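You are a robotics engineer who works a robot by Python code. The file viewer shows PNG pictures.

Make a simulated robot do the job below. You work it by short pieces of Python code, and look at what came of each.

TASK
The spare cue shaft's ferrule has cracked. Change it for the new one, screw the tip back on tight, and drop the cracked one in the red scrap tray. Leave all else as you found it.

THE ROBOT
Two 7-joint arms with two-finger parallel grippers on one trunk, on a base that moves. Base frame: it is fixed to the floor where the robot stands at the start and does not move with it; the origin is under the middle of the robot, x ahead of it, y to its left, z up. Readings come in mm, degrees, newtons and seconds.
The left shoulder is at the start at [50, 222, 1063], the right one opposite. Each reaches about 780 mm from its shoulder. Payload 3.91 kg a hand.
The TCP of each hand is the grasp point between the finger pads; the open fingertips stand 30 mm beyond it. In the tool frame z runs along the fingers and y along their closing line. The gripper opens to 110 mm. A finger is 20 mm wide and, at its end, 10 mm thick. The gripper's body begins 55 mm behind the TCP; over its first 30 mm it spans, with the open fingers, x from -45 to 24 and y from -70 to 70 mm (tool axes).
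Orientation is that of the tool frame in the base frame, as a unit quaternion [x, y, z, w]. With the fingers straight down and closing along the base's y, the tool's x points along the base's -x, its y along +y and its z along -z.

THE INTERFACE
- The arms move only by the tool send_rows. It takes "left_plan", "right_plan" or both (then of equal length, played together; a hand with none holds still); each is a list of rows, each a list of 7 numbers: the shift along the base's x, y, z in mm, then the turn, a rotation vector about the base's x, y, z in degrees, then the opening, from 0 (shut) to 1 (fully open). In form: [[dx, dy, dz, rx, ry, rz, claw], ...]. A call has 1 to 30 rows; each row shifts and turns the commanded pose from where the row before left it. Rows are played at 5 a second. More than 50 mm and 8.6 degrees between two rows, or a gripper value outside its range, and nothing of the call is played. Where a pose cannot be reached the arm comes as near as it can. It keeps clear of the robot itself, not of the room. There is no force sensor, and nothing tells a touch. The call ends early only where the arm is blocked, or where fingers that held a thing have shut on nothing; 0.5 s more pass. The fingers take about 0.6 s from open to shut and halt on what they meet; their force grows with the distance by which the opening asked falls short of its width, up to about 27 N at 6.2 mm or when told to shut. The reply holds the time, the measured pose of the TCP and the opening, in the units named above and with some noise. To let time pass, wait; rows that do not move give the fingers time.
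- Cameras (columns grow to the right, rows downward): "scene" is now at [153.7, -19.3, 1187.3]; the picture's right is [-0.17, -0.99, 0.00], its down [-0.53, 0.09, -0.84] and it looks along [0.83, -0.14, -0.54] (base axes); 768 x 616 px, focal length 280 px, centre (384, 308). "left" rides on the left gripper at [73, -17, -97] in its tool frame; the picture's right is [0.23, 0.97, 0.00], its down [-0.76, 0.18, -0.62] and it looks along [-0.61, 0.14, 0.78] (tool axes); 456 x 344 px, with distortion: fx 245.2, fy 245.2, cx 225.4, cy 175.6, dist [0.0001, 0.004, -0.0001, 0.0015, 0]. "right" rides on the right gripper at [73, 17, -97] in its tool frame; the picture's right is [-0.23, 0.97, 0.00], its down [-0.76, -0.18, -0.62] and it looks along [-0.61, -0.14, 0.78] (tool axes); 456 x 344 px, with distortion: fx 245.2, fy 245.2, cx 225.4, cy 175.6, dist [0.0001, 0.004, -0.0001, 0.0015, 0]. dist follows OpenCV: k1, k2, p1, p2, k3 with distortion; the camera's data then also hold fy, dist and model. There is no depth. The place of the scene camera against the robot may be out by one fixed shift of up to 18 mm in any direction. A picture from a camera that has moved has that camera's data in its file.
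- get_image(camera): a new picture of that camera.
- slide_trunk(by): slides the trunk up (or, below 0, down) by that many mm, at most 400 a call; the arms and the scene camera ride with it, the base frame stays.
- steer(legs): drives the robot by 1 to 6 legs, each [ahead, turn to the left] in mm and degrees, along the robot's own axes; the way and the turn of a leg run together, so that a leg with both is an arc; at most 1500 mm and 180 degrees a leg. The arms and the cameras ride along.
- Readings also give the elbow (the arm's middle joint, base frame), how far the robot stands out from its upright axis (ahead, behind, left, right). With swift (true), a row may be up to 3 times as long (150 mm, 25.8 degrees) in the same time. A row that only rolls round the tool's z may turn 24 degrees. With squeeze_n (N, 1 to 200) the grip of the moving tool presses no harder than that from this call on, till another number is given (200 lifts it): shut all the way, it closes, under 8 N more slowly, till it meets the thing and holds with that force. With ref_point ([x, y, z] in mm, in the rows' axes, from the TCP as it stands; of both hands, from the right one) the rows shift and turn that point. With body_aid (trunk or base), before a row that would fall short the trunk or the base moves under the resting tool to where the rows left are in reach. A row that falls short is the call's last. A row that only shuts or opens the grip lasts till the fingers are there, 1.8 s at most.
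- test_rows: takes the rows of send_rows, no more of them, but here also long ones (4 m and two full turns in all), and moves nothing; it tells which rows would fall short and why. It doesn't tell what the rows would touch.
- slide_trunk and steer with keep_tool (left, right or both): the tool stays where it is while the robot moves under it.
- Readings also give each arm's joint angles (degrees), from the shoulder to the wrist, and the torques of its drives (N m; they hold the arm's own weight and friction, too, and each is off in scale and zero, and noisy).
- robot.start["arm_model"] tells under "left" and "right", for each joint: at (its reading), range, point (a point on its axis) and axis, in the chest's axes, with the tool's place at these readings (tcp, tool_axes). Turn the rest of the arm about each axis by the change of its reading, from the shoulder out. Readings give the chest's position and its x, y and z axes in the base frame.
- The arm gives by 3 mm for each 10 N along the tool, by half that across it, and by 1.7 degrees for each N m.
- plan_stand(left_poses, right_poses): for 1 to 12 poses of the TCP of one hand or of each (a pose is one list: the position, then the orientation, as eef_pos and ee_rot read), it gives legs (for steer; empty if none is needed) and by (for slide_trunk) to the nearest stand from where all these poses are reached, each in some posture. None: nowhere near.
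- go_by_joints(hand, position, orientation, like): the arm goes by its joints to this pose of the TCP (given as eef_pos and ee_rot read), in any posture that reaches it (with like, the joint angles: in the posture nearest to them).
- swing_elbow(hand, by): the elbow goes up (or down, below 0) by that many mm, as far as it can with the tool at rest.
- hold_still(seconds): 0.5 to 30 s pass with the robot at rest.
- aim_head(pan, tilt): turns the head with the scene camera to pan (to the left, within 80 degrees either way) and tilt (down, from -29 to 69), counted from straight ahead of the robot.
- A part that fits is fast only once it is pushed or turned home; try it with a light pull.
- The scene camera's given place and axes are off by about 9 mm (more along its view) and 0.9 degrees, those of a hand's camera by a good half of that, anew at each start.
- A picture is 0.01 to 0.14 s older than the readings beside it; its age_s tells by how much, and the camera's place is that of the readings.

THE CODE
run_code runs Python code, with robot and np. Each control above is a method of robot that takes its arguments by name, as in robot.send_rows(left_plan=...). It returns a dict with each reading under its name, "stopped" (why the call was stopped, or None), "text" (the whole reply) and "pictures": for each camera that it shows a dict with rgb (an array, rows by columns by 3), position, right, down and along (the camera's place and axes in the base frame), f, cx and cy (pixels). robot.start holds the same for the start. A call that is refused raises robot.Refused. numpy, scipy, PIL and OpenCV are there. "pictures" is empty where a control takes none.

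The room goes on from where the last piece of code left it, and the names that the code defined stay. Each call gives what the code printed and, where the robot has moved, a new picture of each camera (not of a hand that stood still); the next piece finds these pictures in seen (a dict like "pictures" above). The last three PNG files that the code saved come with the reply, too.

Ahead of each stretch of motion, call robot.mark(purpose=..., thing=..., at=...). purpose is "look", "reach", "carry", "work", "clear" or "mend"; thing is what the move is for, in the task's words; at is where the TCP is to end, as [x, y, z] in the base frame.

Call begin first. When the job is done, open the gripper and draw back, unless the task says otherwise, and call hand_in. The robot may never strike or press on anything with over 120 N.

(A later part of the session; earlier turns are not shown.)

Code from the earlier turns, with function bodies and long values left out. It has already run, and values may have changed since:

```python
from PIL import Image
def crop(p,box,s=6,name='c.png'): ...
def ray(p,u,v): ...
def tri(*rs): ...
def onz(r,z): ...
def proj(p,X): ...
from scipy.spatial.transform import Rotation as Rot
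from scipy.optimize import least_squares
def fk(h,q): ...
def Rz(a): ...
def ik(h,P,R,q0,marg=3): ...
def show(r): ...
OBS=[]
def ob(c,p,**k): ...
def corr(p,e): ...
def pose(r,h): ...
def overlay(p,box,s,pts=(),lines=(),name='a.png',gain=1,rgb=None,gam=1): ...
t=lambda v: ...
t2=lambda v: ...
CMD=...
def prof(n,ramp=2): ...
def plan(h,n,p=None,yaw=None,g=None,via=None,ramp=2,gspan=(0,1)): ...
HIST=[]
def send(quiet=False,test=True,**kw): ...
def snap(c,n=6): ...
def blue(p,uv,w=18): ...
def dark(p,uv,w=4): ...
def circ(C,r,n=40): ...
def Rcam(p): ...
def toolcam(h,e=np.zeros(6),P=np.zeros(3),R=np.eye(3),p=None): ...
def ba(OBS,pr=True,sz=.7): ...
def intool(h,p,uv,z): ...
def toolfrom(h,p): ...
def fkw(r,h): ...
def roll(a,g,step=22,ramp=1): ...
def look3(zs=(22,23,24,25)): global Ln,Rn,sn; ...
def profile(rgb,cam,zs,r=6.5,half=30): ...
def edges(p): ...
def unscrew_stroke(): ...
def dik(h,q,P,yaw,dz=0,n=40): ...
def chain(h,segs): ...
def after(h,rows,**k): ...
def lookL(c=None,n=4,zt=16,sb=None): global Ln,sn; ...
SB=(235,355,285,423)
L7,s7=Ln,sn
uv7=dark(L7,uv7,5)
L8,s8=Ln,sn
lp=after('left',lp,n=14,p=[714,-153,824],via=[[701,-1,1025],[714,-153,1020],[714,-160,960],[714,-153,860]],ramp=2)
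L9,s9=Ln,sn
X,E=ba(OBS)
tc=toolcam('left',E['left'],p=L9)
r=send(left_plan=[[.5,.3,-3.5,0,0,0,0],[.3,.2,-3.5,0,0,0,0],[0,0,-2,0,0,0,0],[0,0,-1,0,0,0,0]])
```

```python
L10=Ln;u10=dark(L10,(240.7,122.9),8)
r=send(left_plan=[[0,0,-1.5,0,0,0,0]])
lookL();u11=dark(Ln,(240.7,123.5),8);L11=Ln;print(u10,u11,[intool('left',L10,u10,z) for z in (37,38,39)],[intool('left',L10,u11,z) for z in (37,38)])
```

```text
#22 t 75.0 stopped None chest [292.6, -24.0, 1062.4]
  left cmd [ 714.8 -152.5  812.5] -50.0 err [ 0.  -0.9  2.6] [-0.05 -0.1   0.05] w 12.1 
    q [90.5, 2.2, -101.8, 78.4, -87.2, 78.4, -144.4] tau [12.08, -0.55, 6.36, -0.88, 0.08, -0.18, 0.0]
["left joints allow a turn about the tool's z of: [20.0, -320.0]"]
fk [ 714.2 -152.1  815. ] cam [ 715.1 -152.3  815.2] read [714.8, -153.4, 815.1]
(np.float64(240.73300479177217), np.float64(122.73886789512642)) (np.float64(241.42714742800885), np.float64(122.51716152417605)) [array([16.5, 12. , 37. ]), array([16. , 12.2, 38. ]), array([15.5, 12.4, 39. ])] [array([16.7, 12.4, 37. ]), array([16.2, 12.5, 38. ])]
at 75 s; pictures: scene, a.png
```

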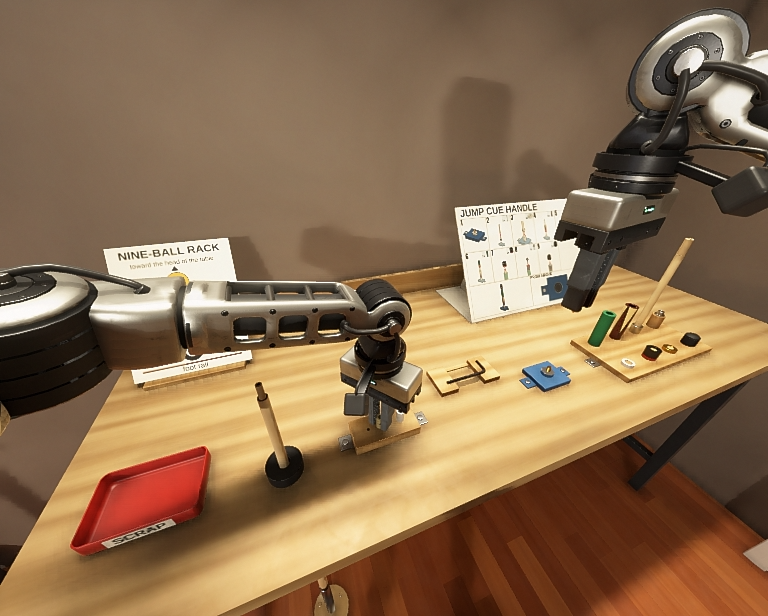

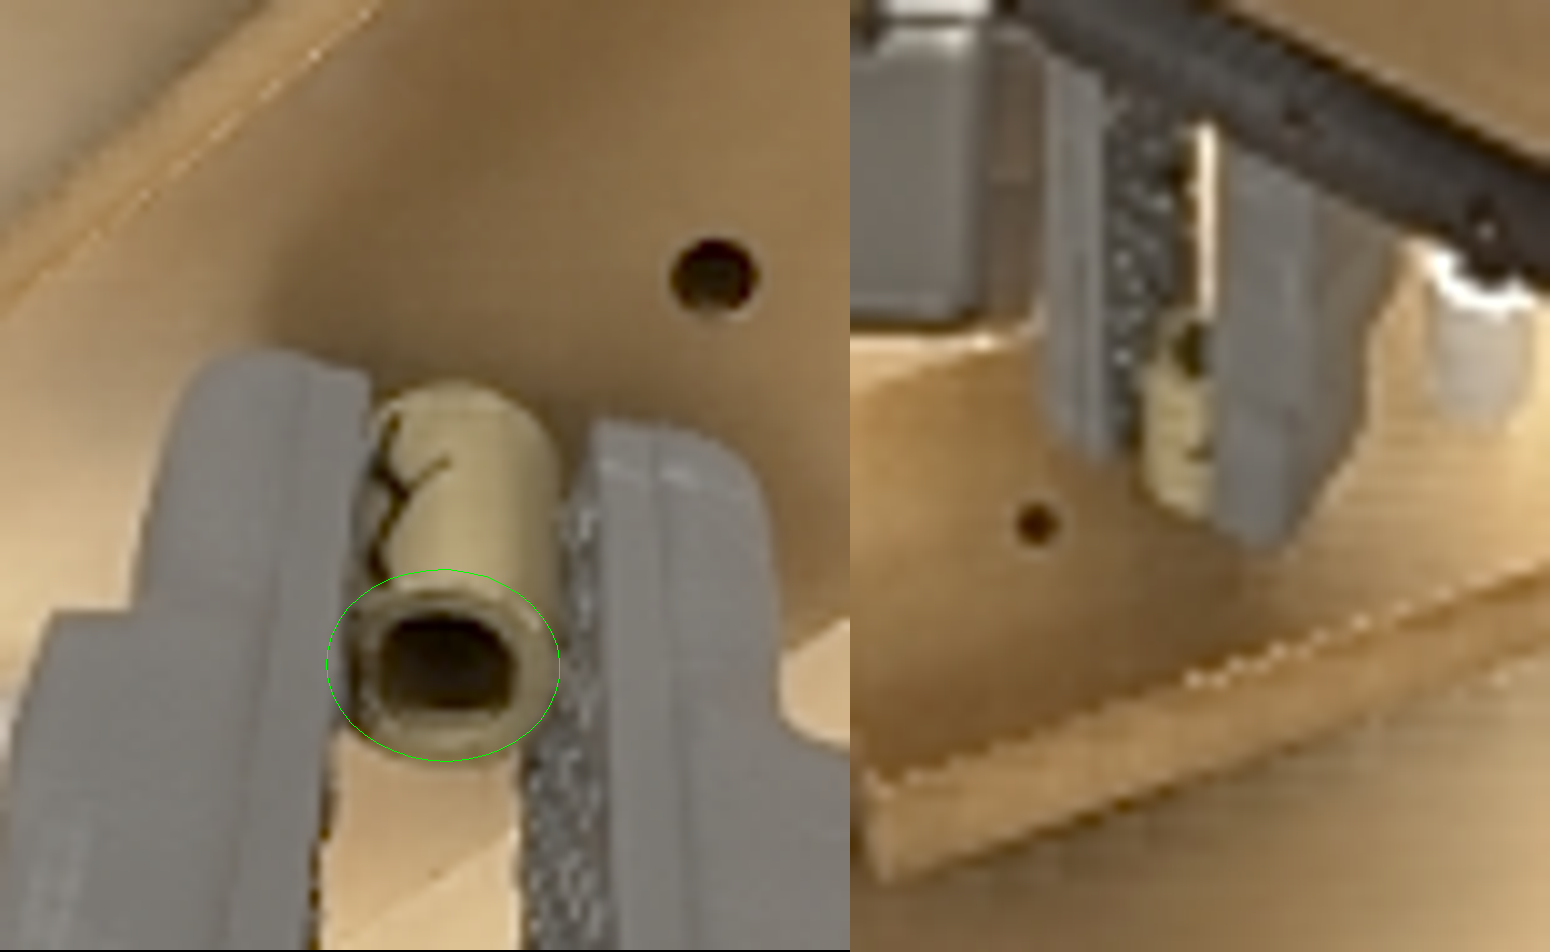

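```python
robot.mark(purpose='reach',thing='new ferrule',at=[715.7,-188,815])
lp=[[0,0,1,0,0,0,.1],[0,0,0,0,0,0,.25],[0,0,4,0,0,0,.25],[0,0,8,0,0,0,.25]]
lp=after('left',lp,n=7,p=[716.2,-188.3,826],via=[[714.8,-152.5,850],[716.2,-188.3,850]],ramp=0)
lp+=[[0,0,d,0,0,0,.25] for d in (-6.5,-3.8,-1.5)]
print(np.cumsum(np.array(lp)[:,:3],0).round(1)+CMD['left']['p'].round(1))
r=send(left_plan=lp);print(r['left_elbow'])
lookL();L12=Ln
```

```text
[[ 714.8 -152.5  813.5]
 [ 714.8 -152.5  813.5]
 [ 714.8 -152.5  817.5]
 [ 714.8 -152.5  825.5]
 [ 714.9 -154.5  834.5]
 [ 715.1 -159.6  840.5]
 [ 715.4 -166.6  843.5]
 [ 715.6 -174.2  843.6]
 [ 715.9 -181.2  840.7]
 [ 716.1 -186.3  834.8]
 [ 716.2 -188.3  826. ]
 [ 716.2 -188.3  819.5]
 [ 716.2 -188.3  815.7]
 [ 716.2 -188.3  814.2]]
#23 t 78.5 stopped None chest [292.9, -24.2, 1062.3]
  left cmd [ 716.2 -188.3  814.2] -50.0 err [-0.6 -1.3 -0.3] [-0.1   0.05  0.05] w 28.0 
    q [89.5, -5.2, -101.1, 68.6, -86.5, 79.4, -146.8] tau [13.27, -0.03, 7.35, -1.06, 0.06, 0.06, -0.08]
["left joints allow a turn about the tool's z of: [20.0, -320.0]"]
[665.9, 89.2, 1054.8]
fk [ 715.9 -188.3  814.8] cam [ 716.7 -188.9  815. ] read [715.6, -189.6, 813.9]
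at 78 s; pictures: scene, left, a.png
```

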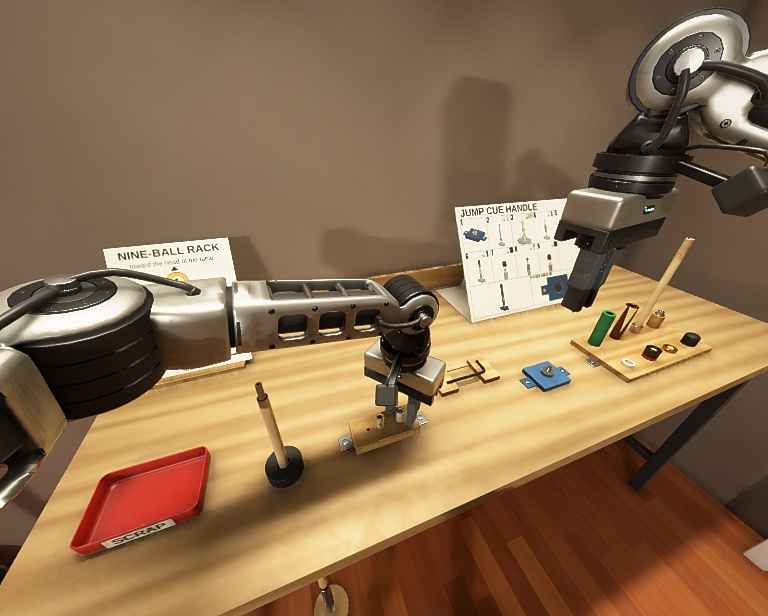

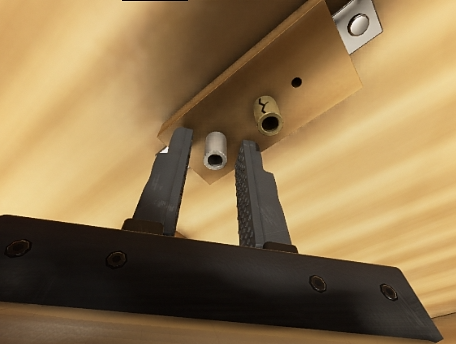

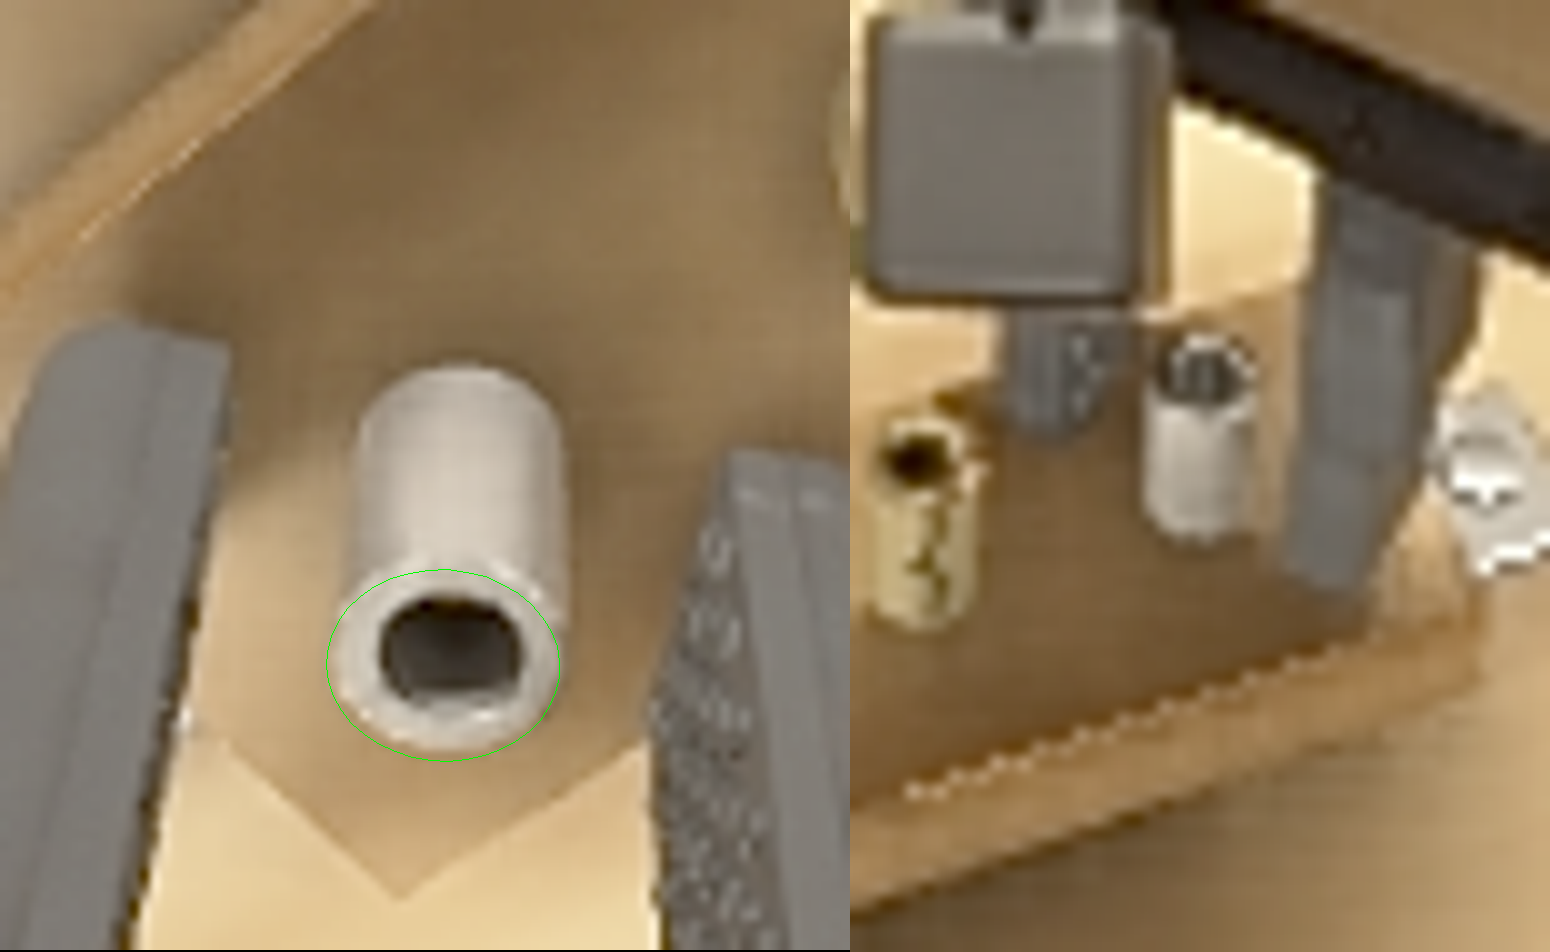

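```python
r=send(left_plan=[[-.55,.65,0,0,0,0,.17],[0,0,0,0,0,0,0]])
lookL();L13=Ln;Image.open('a.png').save('b.png')
assert 10<r['left_width']<14
robot.mark(purpose='carry',thing='new ferrule',at=[700.4,-0.4,997])
lp=[[0,0,d,0,0,0,0] for d in (3,8,14)]
lp=after('left',lp,n=14,p=[701.1,-0.9,997],via=[[715.6,-187.6,930],[714,-175,1030],[701.1,-0.9,1050]],ramp=2)
print(np.cumsum(np.array(lp)[:,:3],0).round()+CMD['left']['p'].round())
r=send(left_plan=lp)
lookL(sb=SB);L14,s14=Ln,sn
```

```text
#24 t 79.5 stopped None chest [292.8, -24.2, 1062.3]
  left cmd [ 715.7 -187.6  814.2] -50.0 err [ 0.3 -1.3 -0.7] [-0.15 -0.06  0.05] w 11.7 
    q [89.5, -5.0, -101.1, 69.0, -86.5, 79.3, -146.6] tau [13.25, -0.53, 7.2, -1.28, 0.09, 0.13, 0.02]
["left joints allow a turn about the tool's z of: [20.0, -320.0]"]
fk [ 714.9 -187.8  814.6] cam [ 716.2 -187.8  814.5] read [716.0, -189.0, 813.5]
[[ 716. -188.  817.]
 [ 716. -188.  825.]
 [ 716. -188.  839.]
 [ 716. -188.  849.]
 [ 716. -187.  869.]
 [ 716. -183.  899.]
 [ 715. -176.  928.]
 [ 714. -163.  954.]
 [ 713. -146.  977.]
 [ 711. -125.  996.]
 [ 709. -100. 1010.]
 [ 707.  -74. 1019.]
 [ 705.  -47. 1022.]
 [ 703.  -24. 1020.]
 [ 702.   -8. 1011.]
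 [ 702.   -2. 1002.]
 [ 701.   -1.  997.]]
#25 t 83.2 stopped None chest [294.5, -25.4, 1062.4]
  left cmd [701.1  -0.9 997. ] -50.0 err [1.6 1.  1.2] [-0.1   0.05  0.05] w 11.7 
    q [107.8, 31.6, -87.8, 104.2, -72.4, 97.1, -146.3] tau [11.49, 0.0, 7.62, -1.99, 0.02, -0.06, -0.03]
["left joints allow a turn about the tool's z of: [20.0, -350.0]"]
fk [702.4  -1.6 996.3] cam [701.   -0.5 996.9] read [702.7, 0.1, 998.2]
at 83 s; pictures: scene, left, b.png, a.png
```

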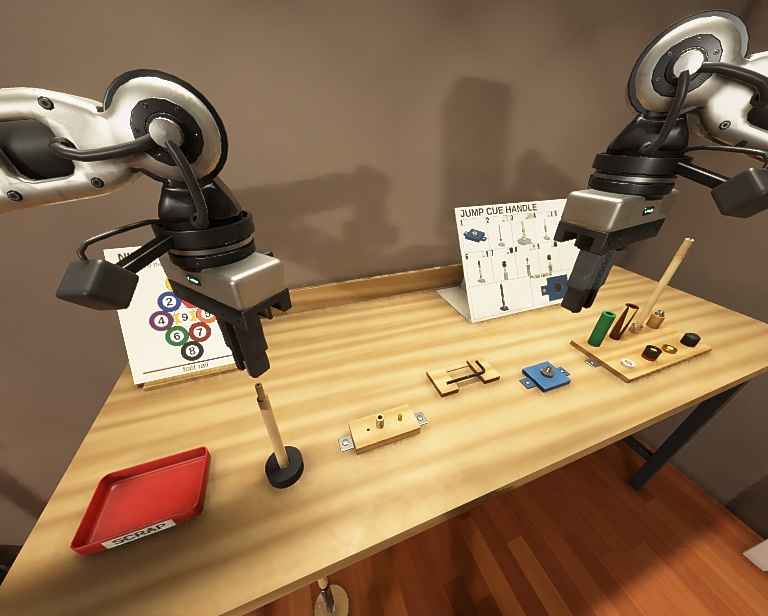

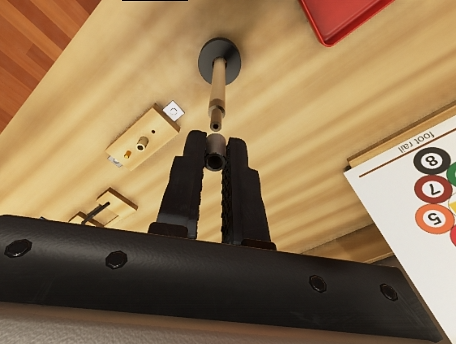

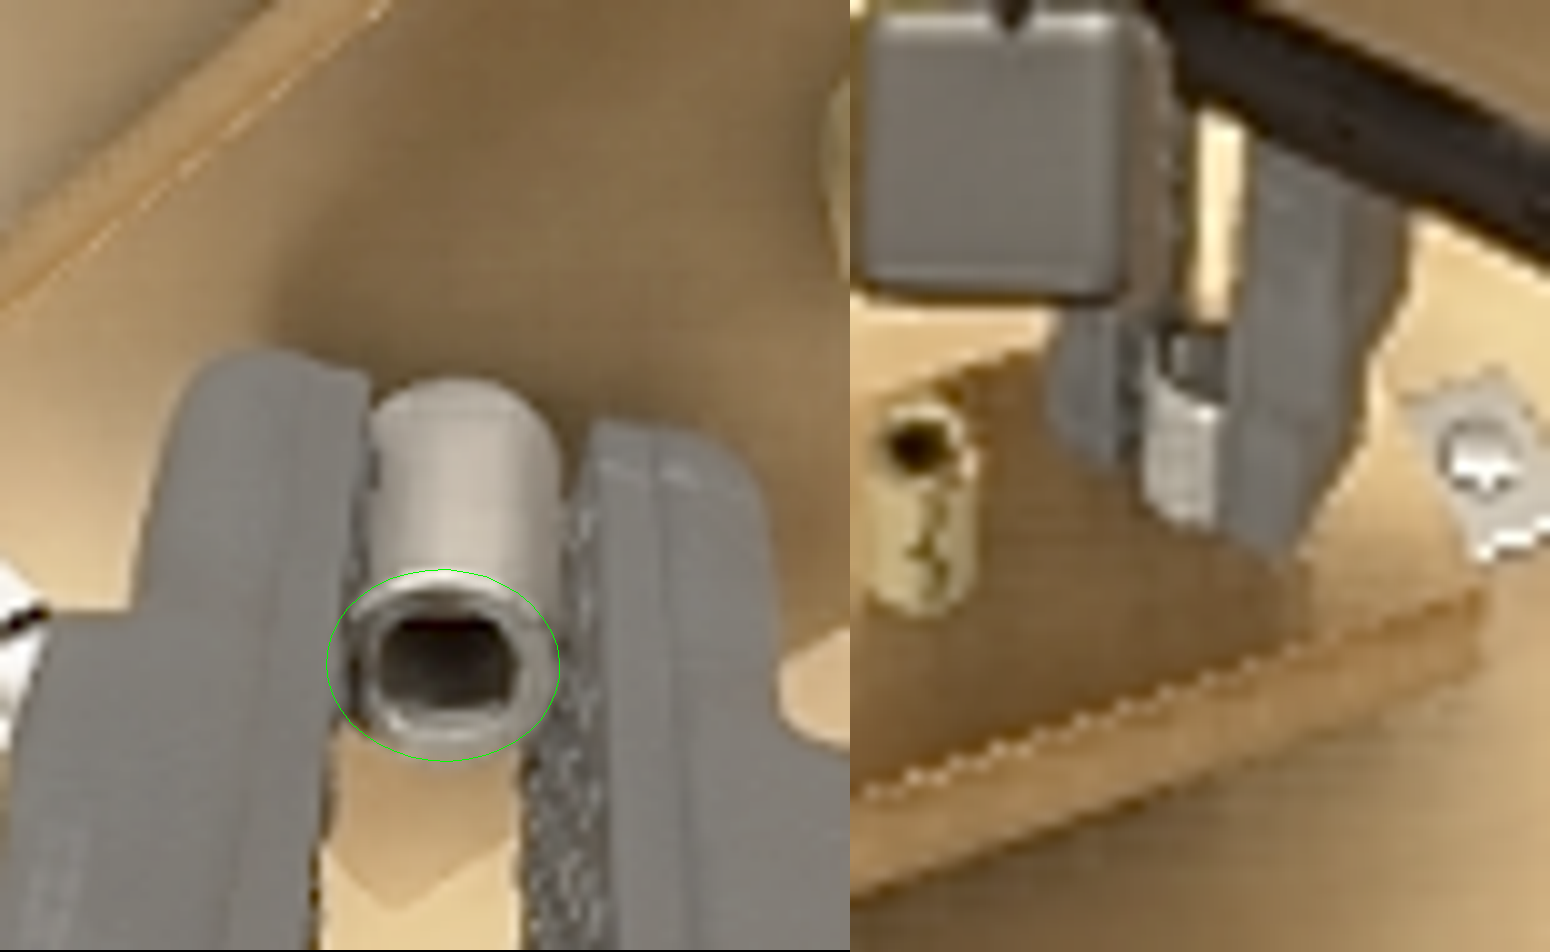

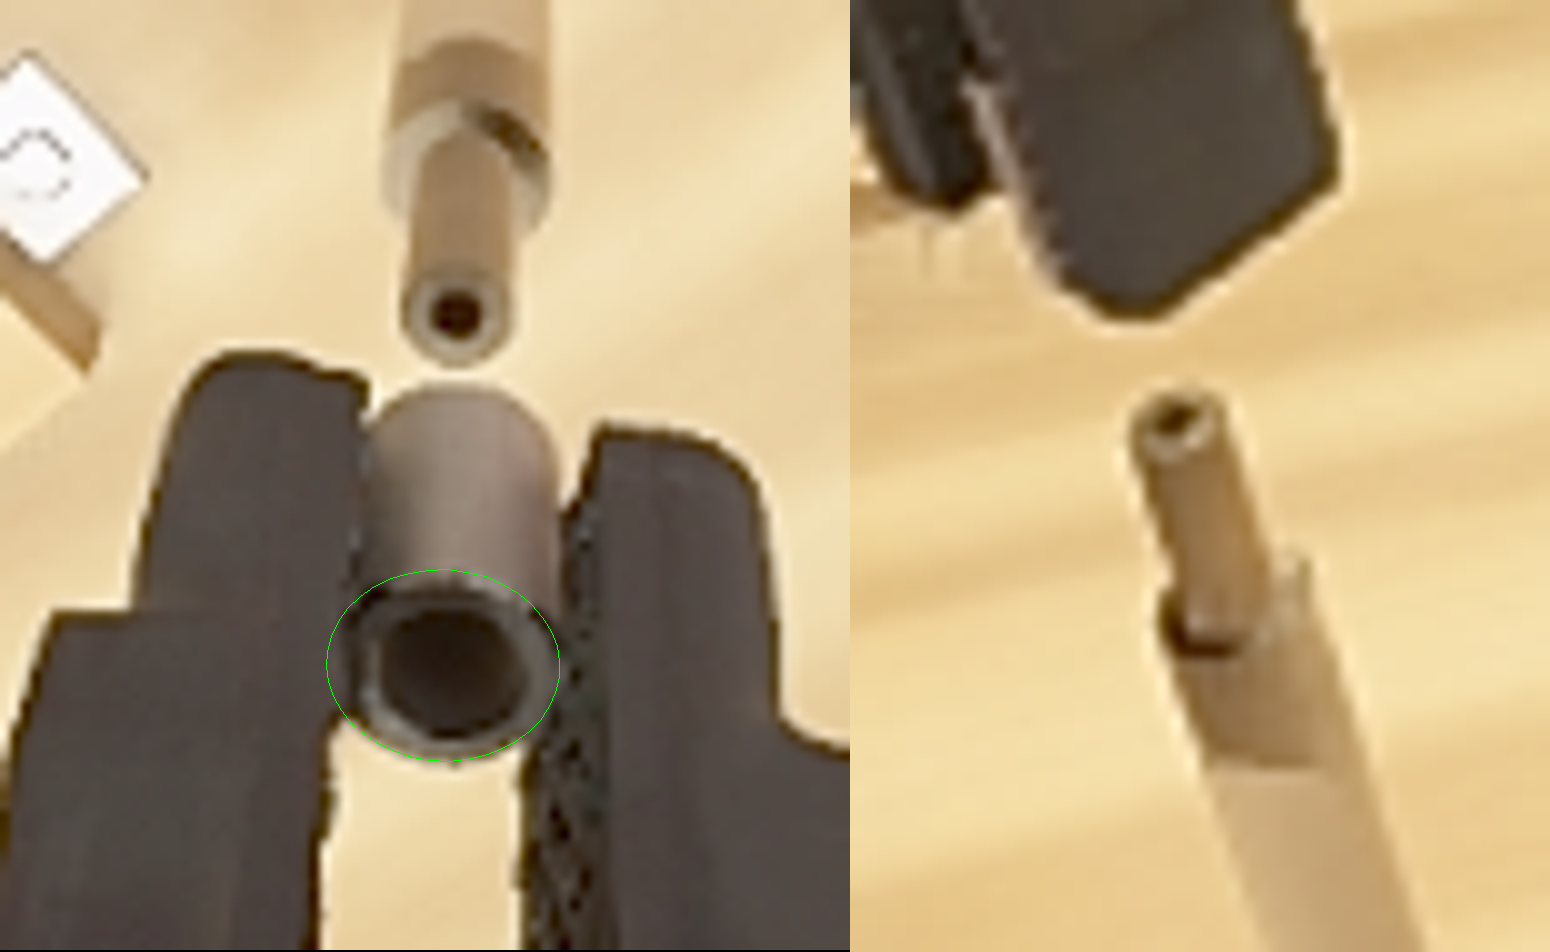

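```python
u14=dark(L14,(215.7,126.3),4);print(u14,[intool('left',L14,u14,z) for z in (55,56,57)])
# dense relative pose: bench-plane features tracked between hand pictures + the tenon hole
def pnp(h,p,pts,pri=.15):
    P0,R0_=toolfrom(h,p)
    def f(x):
        c=toolcam(h,E[h],P0+x[:3],Rot.from_rotvec(np.radians(x[3:])).as_matrix()@R0_,p)
        return np.r_[np.ravel([(proj(c,X[n])-uv)/.25 for n,uv in pts.items()]),x[:3]/.8,x[3:]/pri]
    s=least_squares(f,np.zeros(6));P=P0+s.x[:3];R=Rot.from_rotvec(np.radians(s.x[3:])).as_matrix()@R0_
    print('P',P.round(2),'top in tool',(R.T@(X['top']-P)).round(2),'zaxis deg',np.degrees(R[:2,2]).round(2),'res',(s.fun[:-6]*.25).round(2));return P,R
pnp('left',L14,dict(top=u14,hole=dark(L14,(153,131)),tabL=(173.6,111.4)));
pnp('left',L7,dict(top=uv7,hole=dark(L7,(145,148))));
pnp('left',L8,dict(hole=dark(L8,(147.5,143.5)),tabL=(170.1,122.3)));
tc=toolcam('left',E['left'],p=L14)
im=Image.new('RGB',(1400,1120))
for i,p in enumerate((L9,L14)): im.paste(overlay(tc,(190,100,240,180),14,lines=[circ([-.3,0.3,15.6],6.4),circ([-.3,0.3,37.6],6.4),circ([-.3,.3,56],4),circ([-.3,.3,78],6.4)],name=None,gam=.6,rgb=p['rgb']),(700*i,0))
im.save('a.png')
```

```text
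(np.float64(215.68214370971592), np.float64(126.45297206970638)) [array([ 1.8, -0.6, 55. ]), array([ 1.3, -0.5, 56. ]), array([ 0.8, -0.5, 57. ])]
P [701.42  -0.66 997.28] top in tool [ 1.07 -0.5  56.48] zaxis deg [-0.04 -0.13] res [ 0.    0.04 -0.18 -0.    0.19 -0.  ]
P [700.45  -0.   957.05] top in tool [-0.23 -0.29 16.25] zaxis deg [-0.22  0.26] res [ 0.02  0.07 -0.01  0.  ]
P [700.68  -0.37 964.11] top in tool [ 0.34 -0.16 23.3 ] zaxis deg [-0.06 -0.21] res [ 0.01  0.08  0.01 -0.09]
at 83 s; pictures: a.png
```

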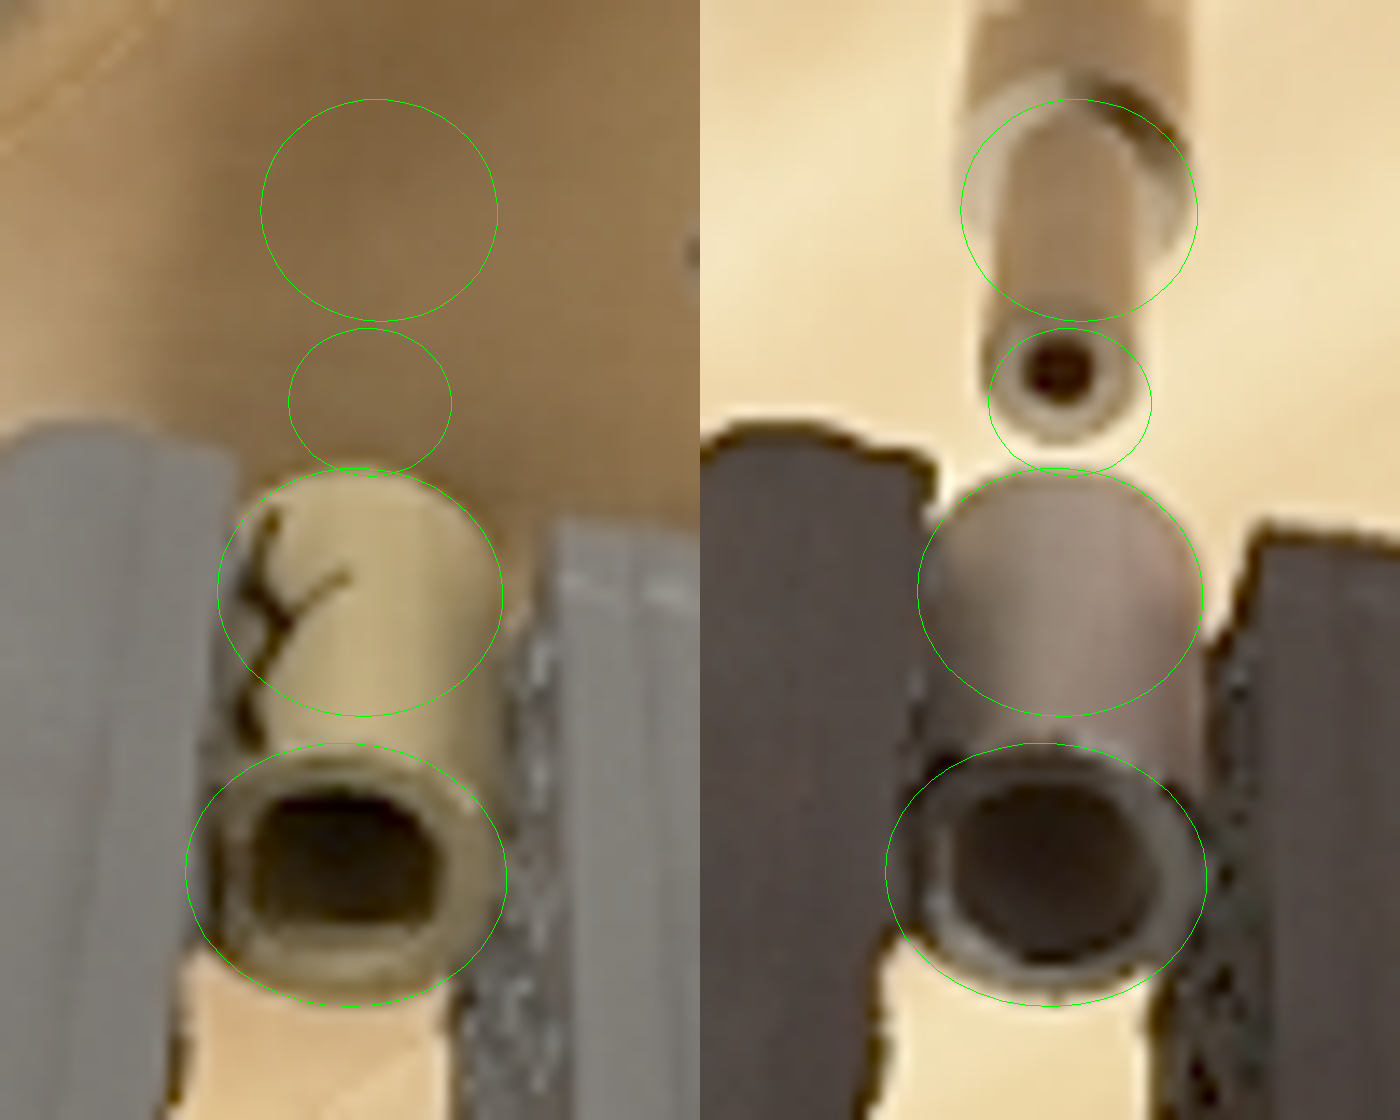

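```python
robot.mark(purpose='carry',thing='new ferrule',at=[700.3,-0.3,957])
r=send(left_plan=[[-.6,.2,-4,0,0,0,0],[-.5,.2,-6,0,0,0,0],[0,0,-4,0,0,0,0],[0,0,-1.5,0,0,0,0]])
lookL(sb=SB);L15,s15=Ln,sn
P_,R_=pnp('left',L15,dict(hole=dark(L15,dark(L15,proj(corr(L15,E['left']),X['hole'])))))
zt=P_[2]-940.8
overlay(tc,(190,100,240,180),14,lines=[circ([-.3,0.3,37.6],6.4),circ([-.3,.3,zt],4),circ([-.3,.3,zt+22],6.4)],name='b.png',gam=.6,rgb=L15['rgb']);
```

```text
#26 t 84.3 stopped None chest [294.4, -25.5, 1062.4]
  left cmd [700.   -0.5 981.5] -50.0 err [-0.7 -1.5  0.9] [-0.1   0.05  0.05] w 11.7 
    q [106.2, 31.9, -88.6, 105.7, -74.0, 95.6, -145.5] tau [11.58, -0.87, 7.24, -2.17, 0.09, -0.03, 0.01]
["left joints allow a turn about the tool's z of: [30.0, -350.0]"]
fk [700.5  -2.3 980.7] cam [699.   -2.1 983. ] read [699.3, -2.0, 982.4]
P [698.93  -1.62 982.68] top in tool [ 0.2   1.94 41.88] zaxis deg [ 0.04 -0.1 ] res [ 0.04 -0.07]
at 84 s; pictures: scene, left, a.png, b.png
```

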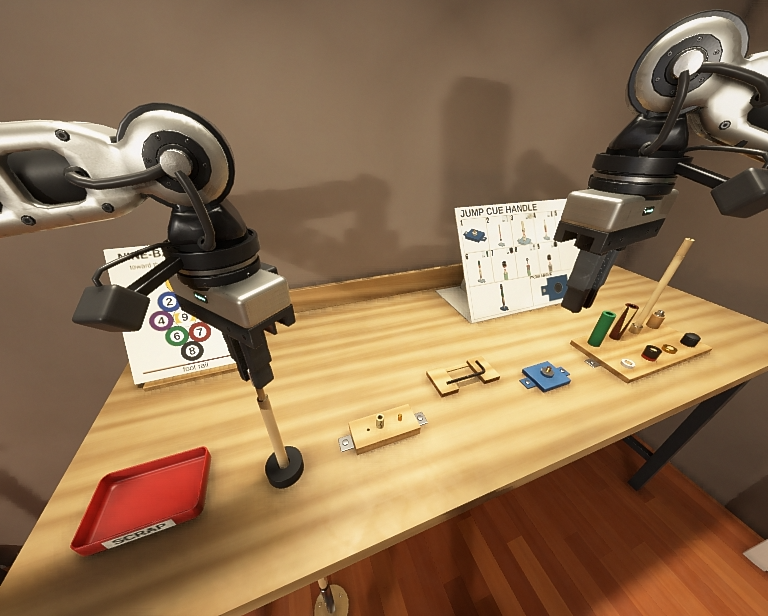

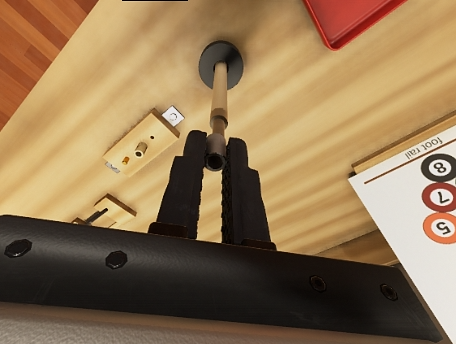

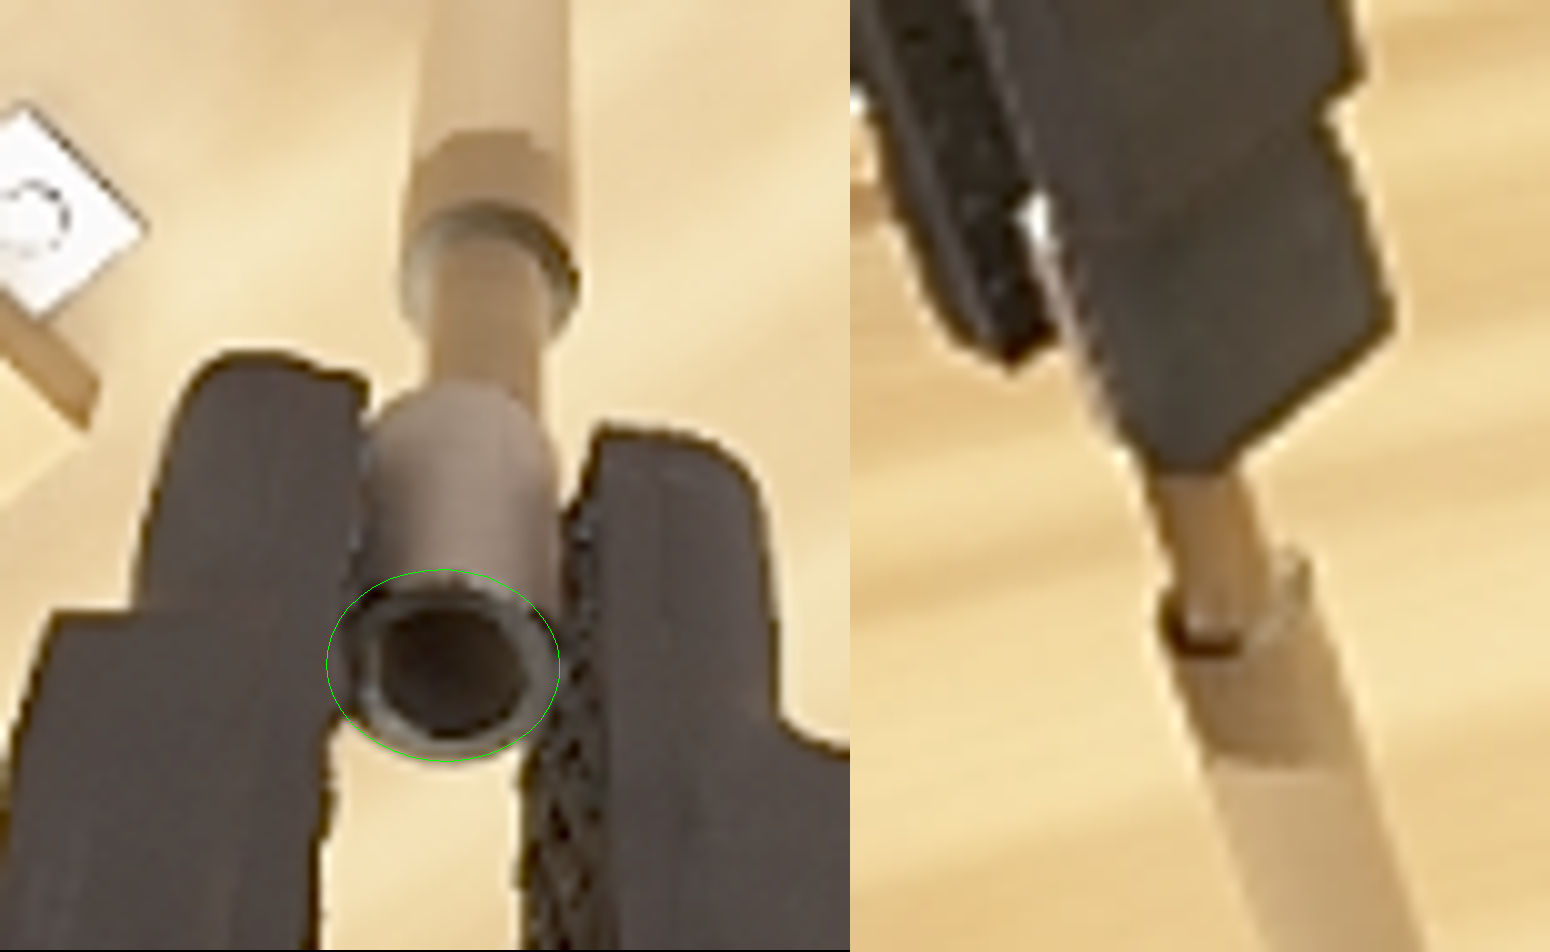

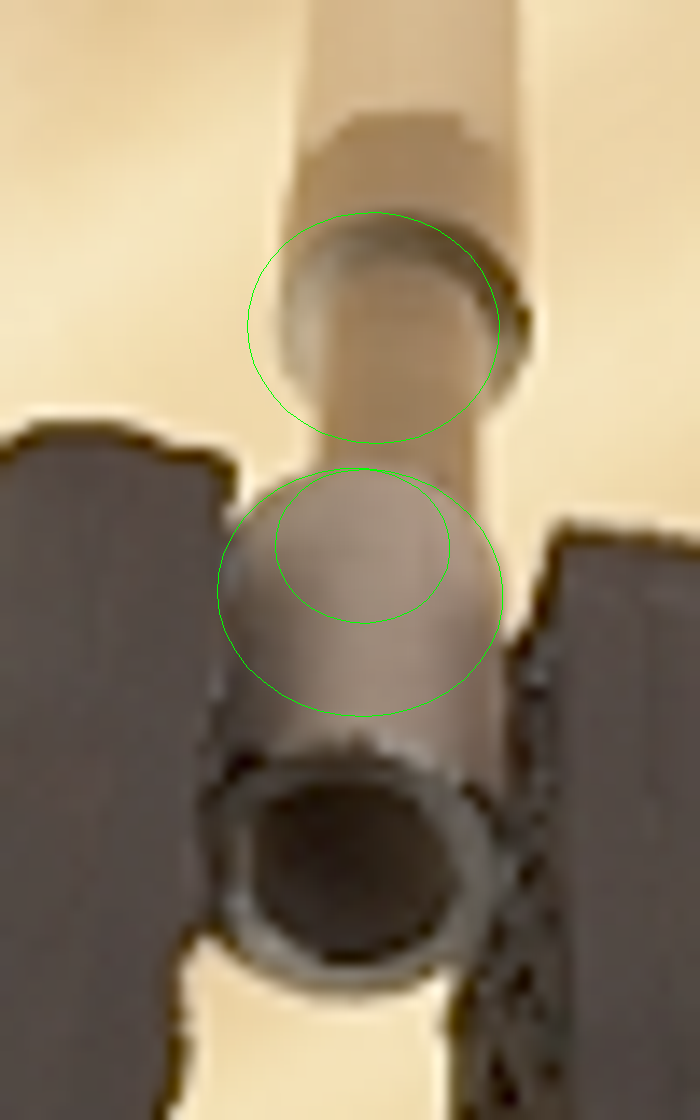

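```python
def tenon_view():
    lookL(sb=SB)
    P_,R_=pnp('left',Ln,dict(hole=dark(Ln,dark(Ln,proj(corr(Ln,E['left']),X['hole'])))))
    zt=np.mean([P_[2],HIST[-1]['left_eef_pos'][2],fkw(HIST[-1],'left')[2]+.5])-940.8;print('zt',zt)
    overlay(tc,(190,100,240,180),14,lines=[circ([-.3,0.3,37.6],6.4),circ([-.3,.3,zt],4),circ([-.3,.3,zt+22],6.4)],name='b.png',gam=.6,rgb=Ln['rgb'])
r=send(left_plan=[[.55,.5,-1.2,0,0,0,0]]*2)
tenon_view()
```

```text
#27 t 84.9 stopped None chest [294.4, -25.4, 1062.4]
  left cmd [701.1   0.5 979.1] -50.0 err [-0.9  0.1 -0.5] [-0.1   0.05  0.05] w 11.7 
    q [105.9, 32.3, -88.7, 105.9, -74.3, 95.4, -145.8] tau [11.74, -0.21, 7.55, -1.81, 0.03, -0.07, 0.05]
["left joints allow a turn about the tool's z of: [20.0, -350.0]"]
fk [701.5  -0.4 978.4] cam [699.9   0.2 977.2] read [700.2, 0.6, 978.6]
P [700.31  -0.22 977.58] top in tool [ 0.08  0.01 36.77] zaxis deg [ 0.07 -0.22] res [-0.01  0.09]
zt 37.558797026232014
at 85 s; pictures: scene, a.png, b.png
```

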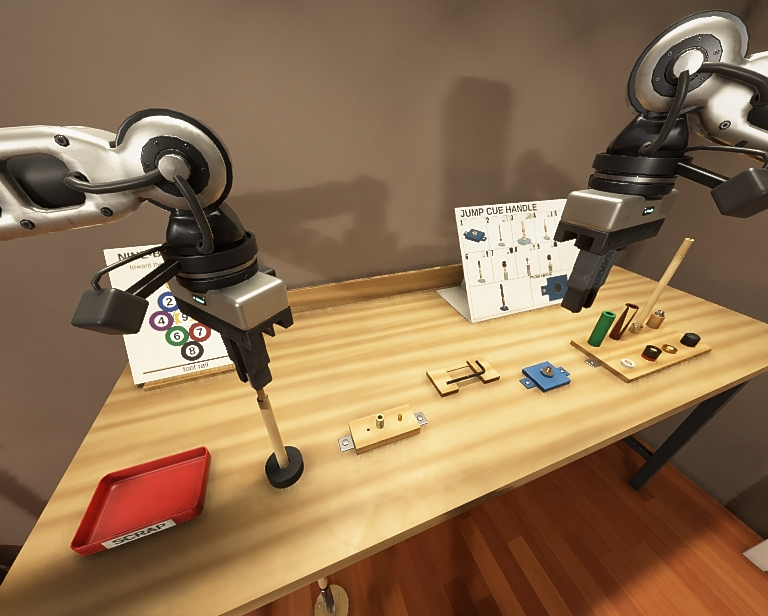

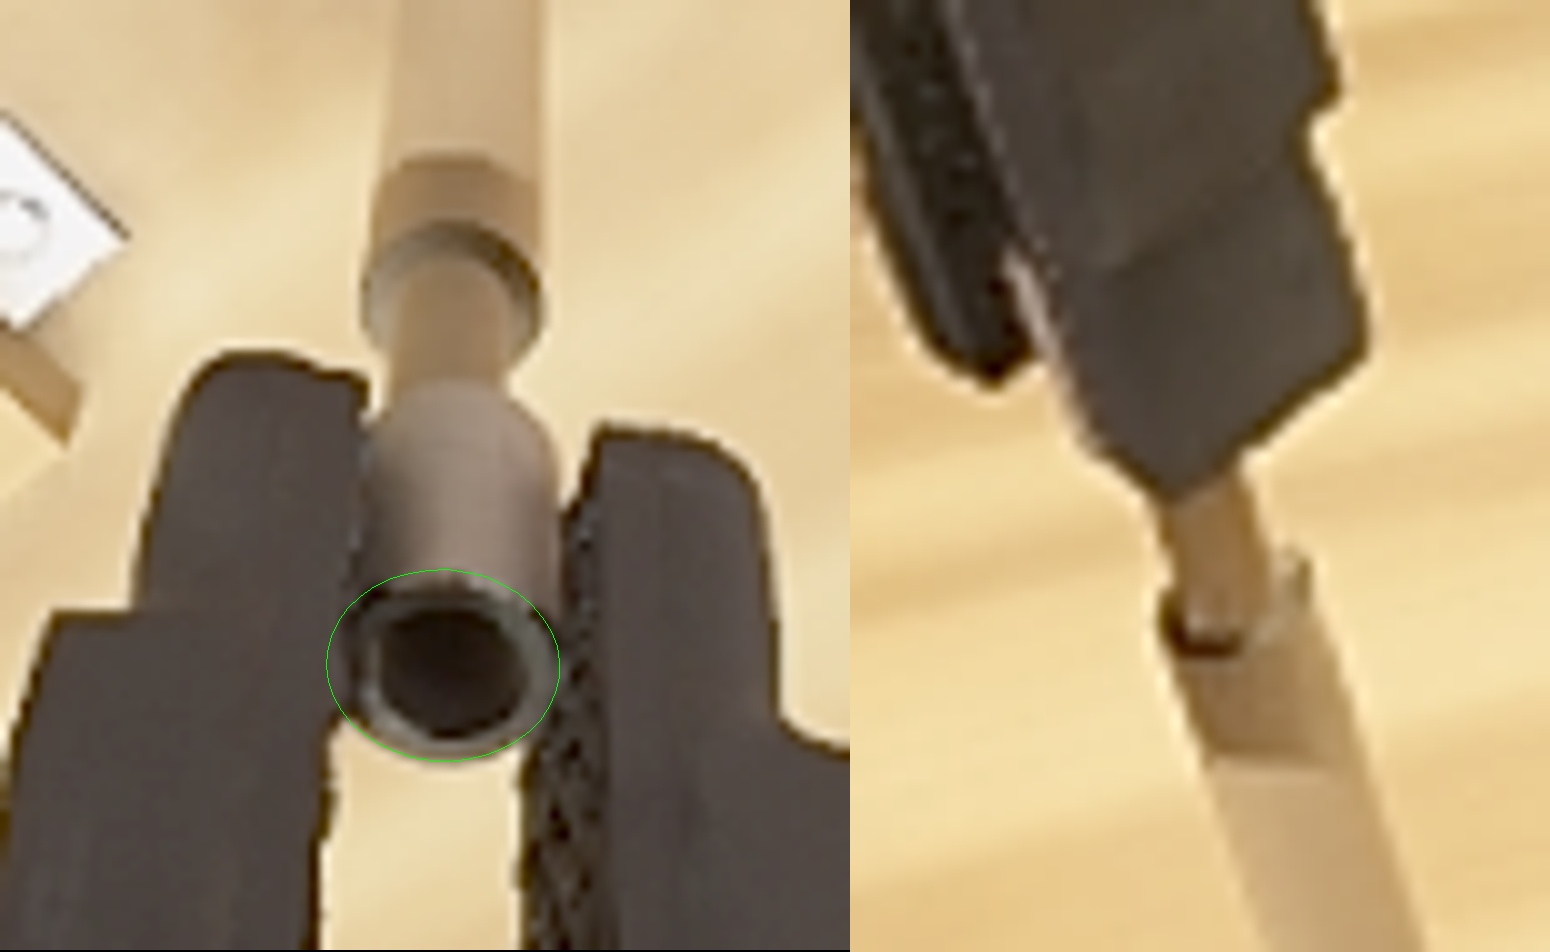

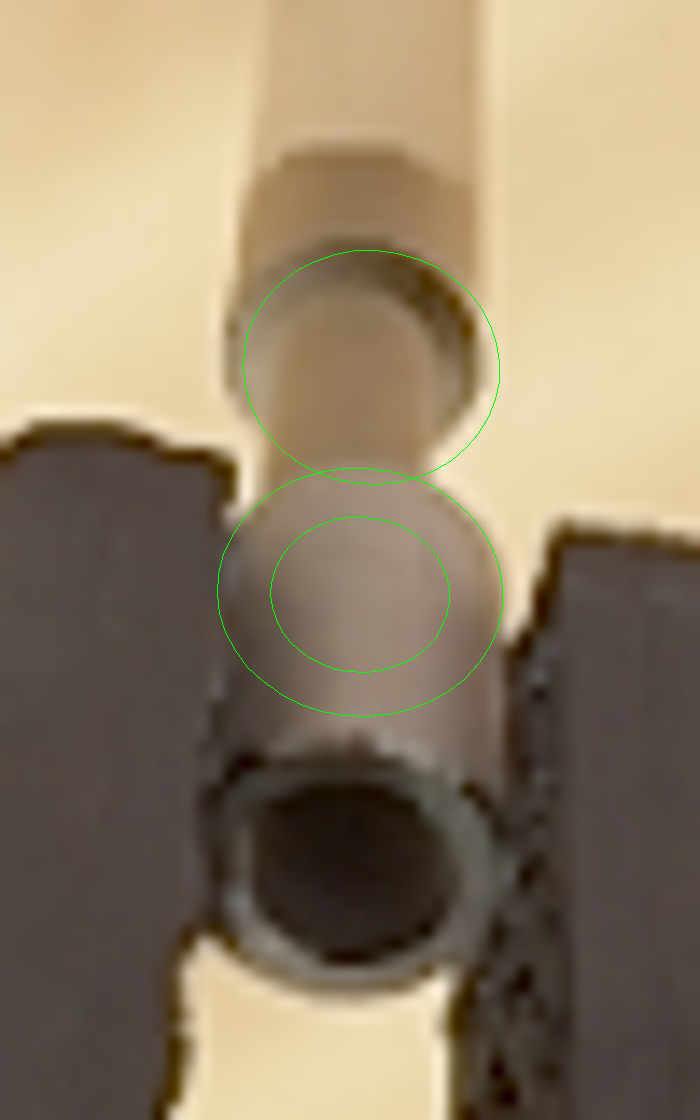

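```python
robot.mark(purpose='work',thing='new ferrule (slide it on and press it home)',at=[700.3,-0.3,957])
r=send(left_plan=[[-.45,-.35,-.6,0,0,0,0],[0,0,-1.4,0,0,0,0],[0,0,-1.6,0,0,0,0],[0,0,-1.6,0,0,0,0]])
tenon_view()
```

```text
#28 t 85.9 stopped None chest [294.0, -25.3, 1062.5]
  left cmd [700.6   0.1 973.9] -50.0 err [ 1.  -0.2  3.9] [-0.2  -0.16  0.1 ] w 11.7 
    q [105.7, 32.4, -88.8, 106.0, -74.7, 95.3, -145.7] tau [8.11, -2.0, 5.19, -0.92, 0.03, -0.33, 0.04]
["left joints allow a turn about the tool's z of: [20.0, -350.0]"]
fk [702.1   0.3 976.9] cam [700.7  -0.  977.3] read [701.6, -0.1, 977.8]
P [700.87   0.08 977.24] top in tool [ 0.21 -0.65 36.43] zaxis deg [ 0.12 -0.19] res [0.02 0.  ]
zt 36.67948908278447
at 86 s; pictures: scene, a.png, b.png
```

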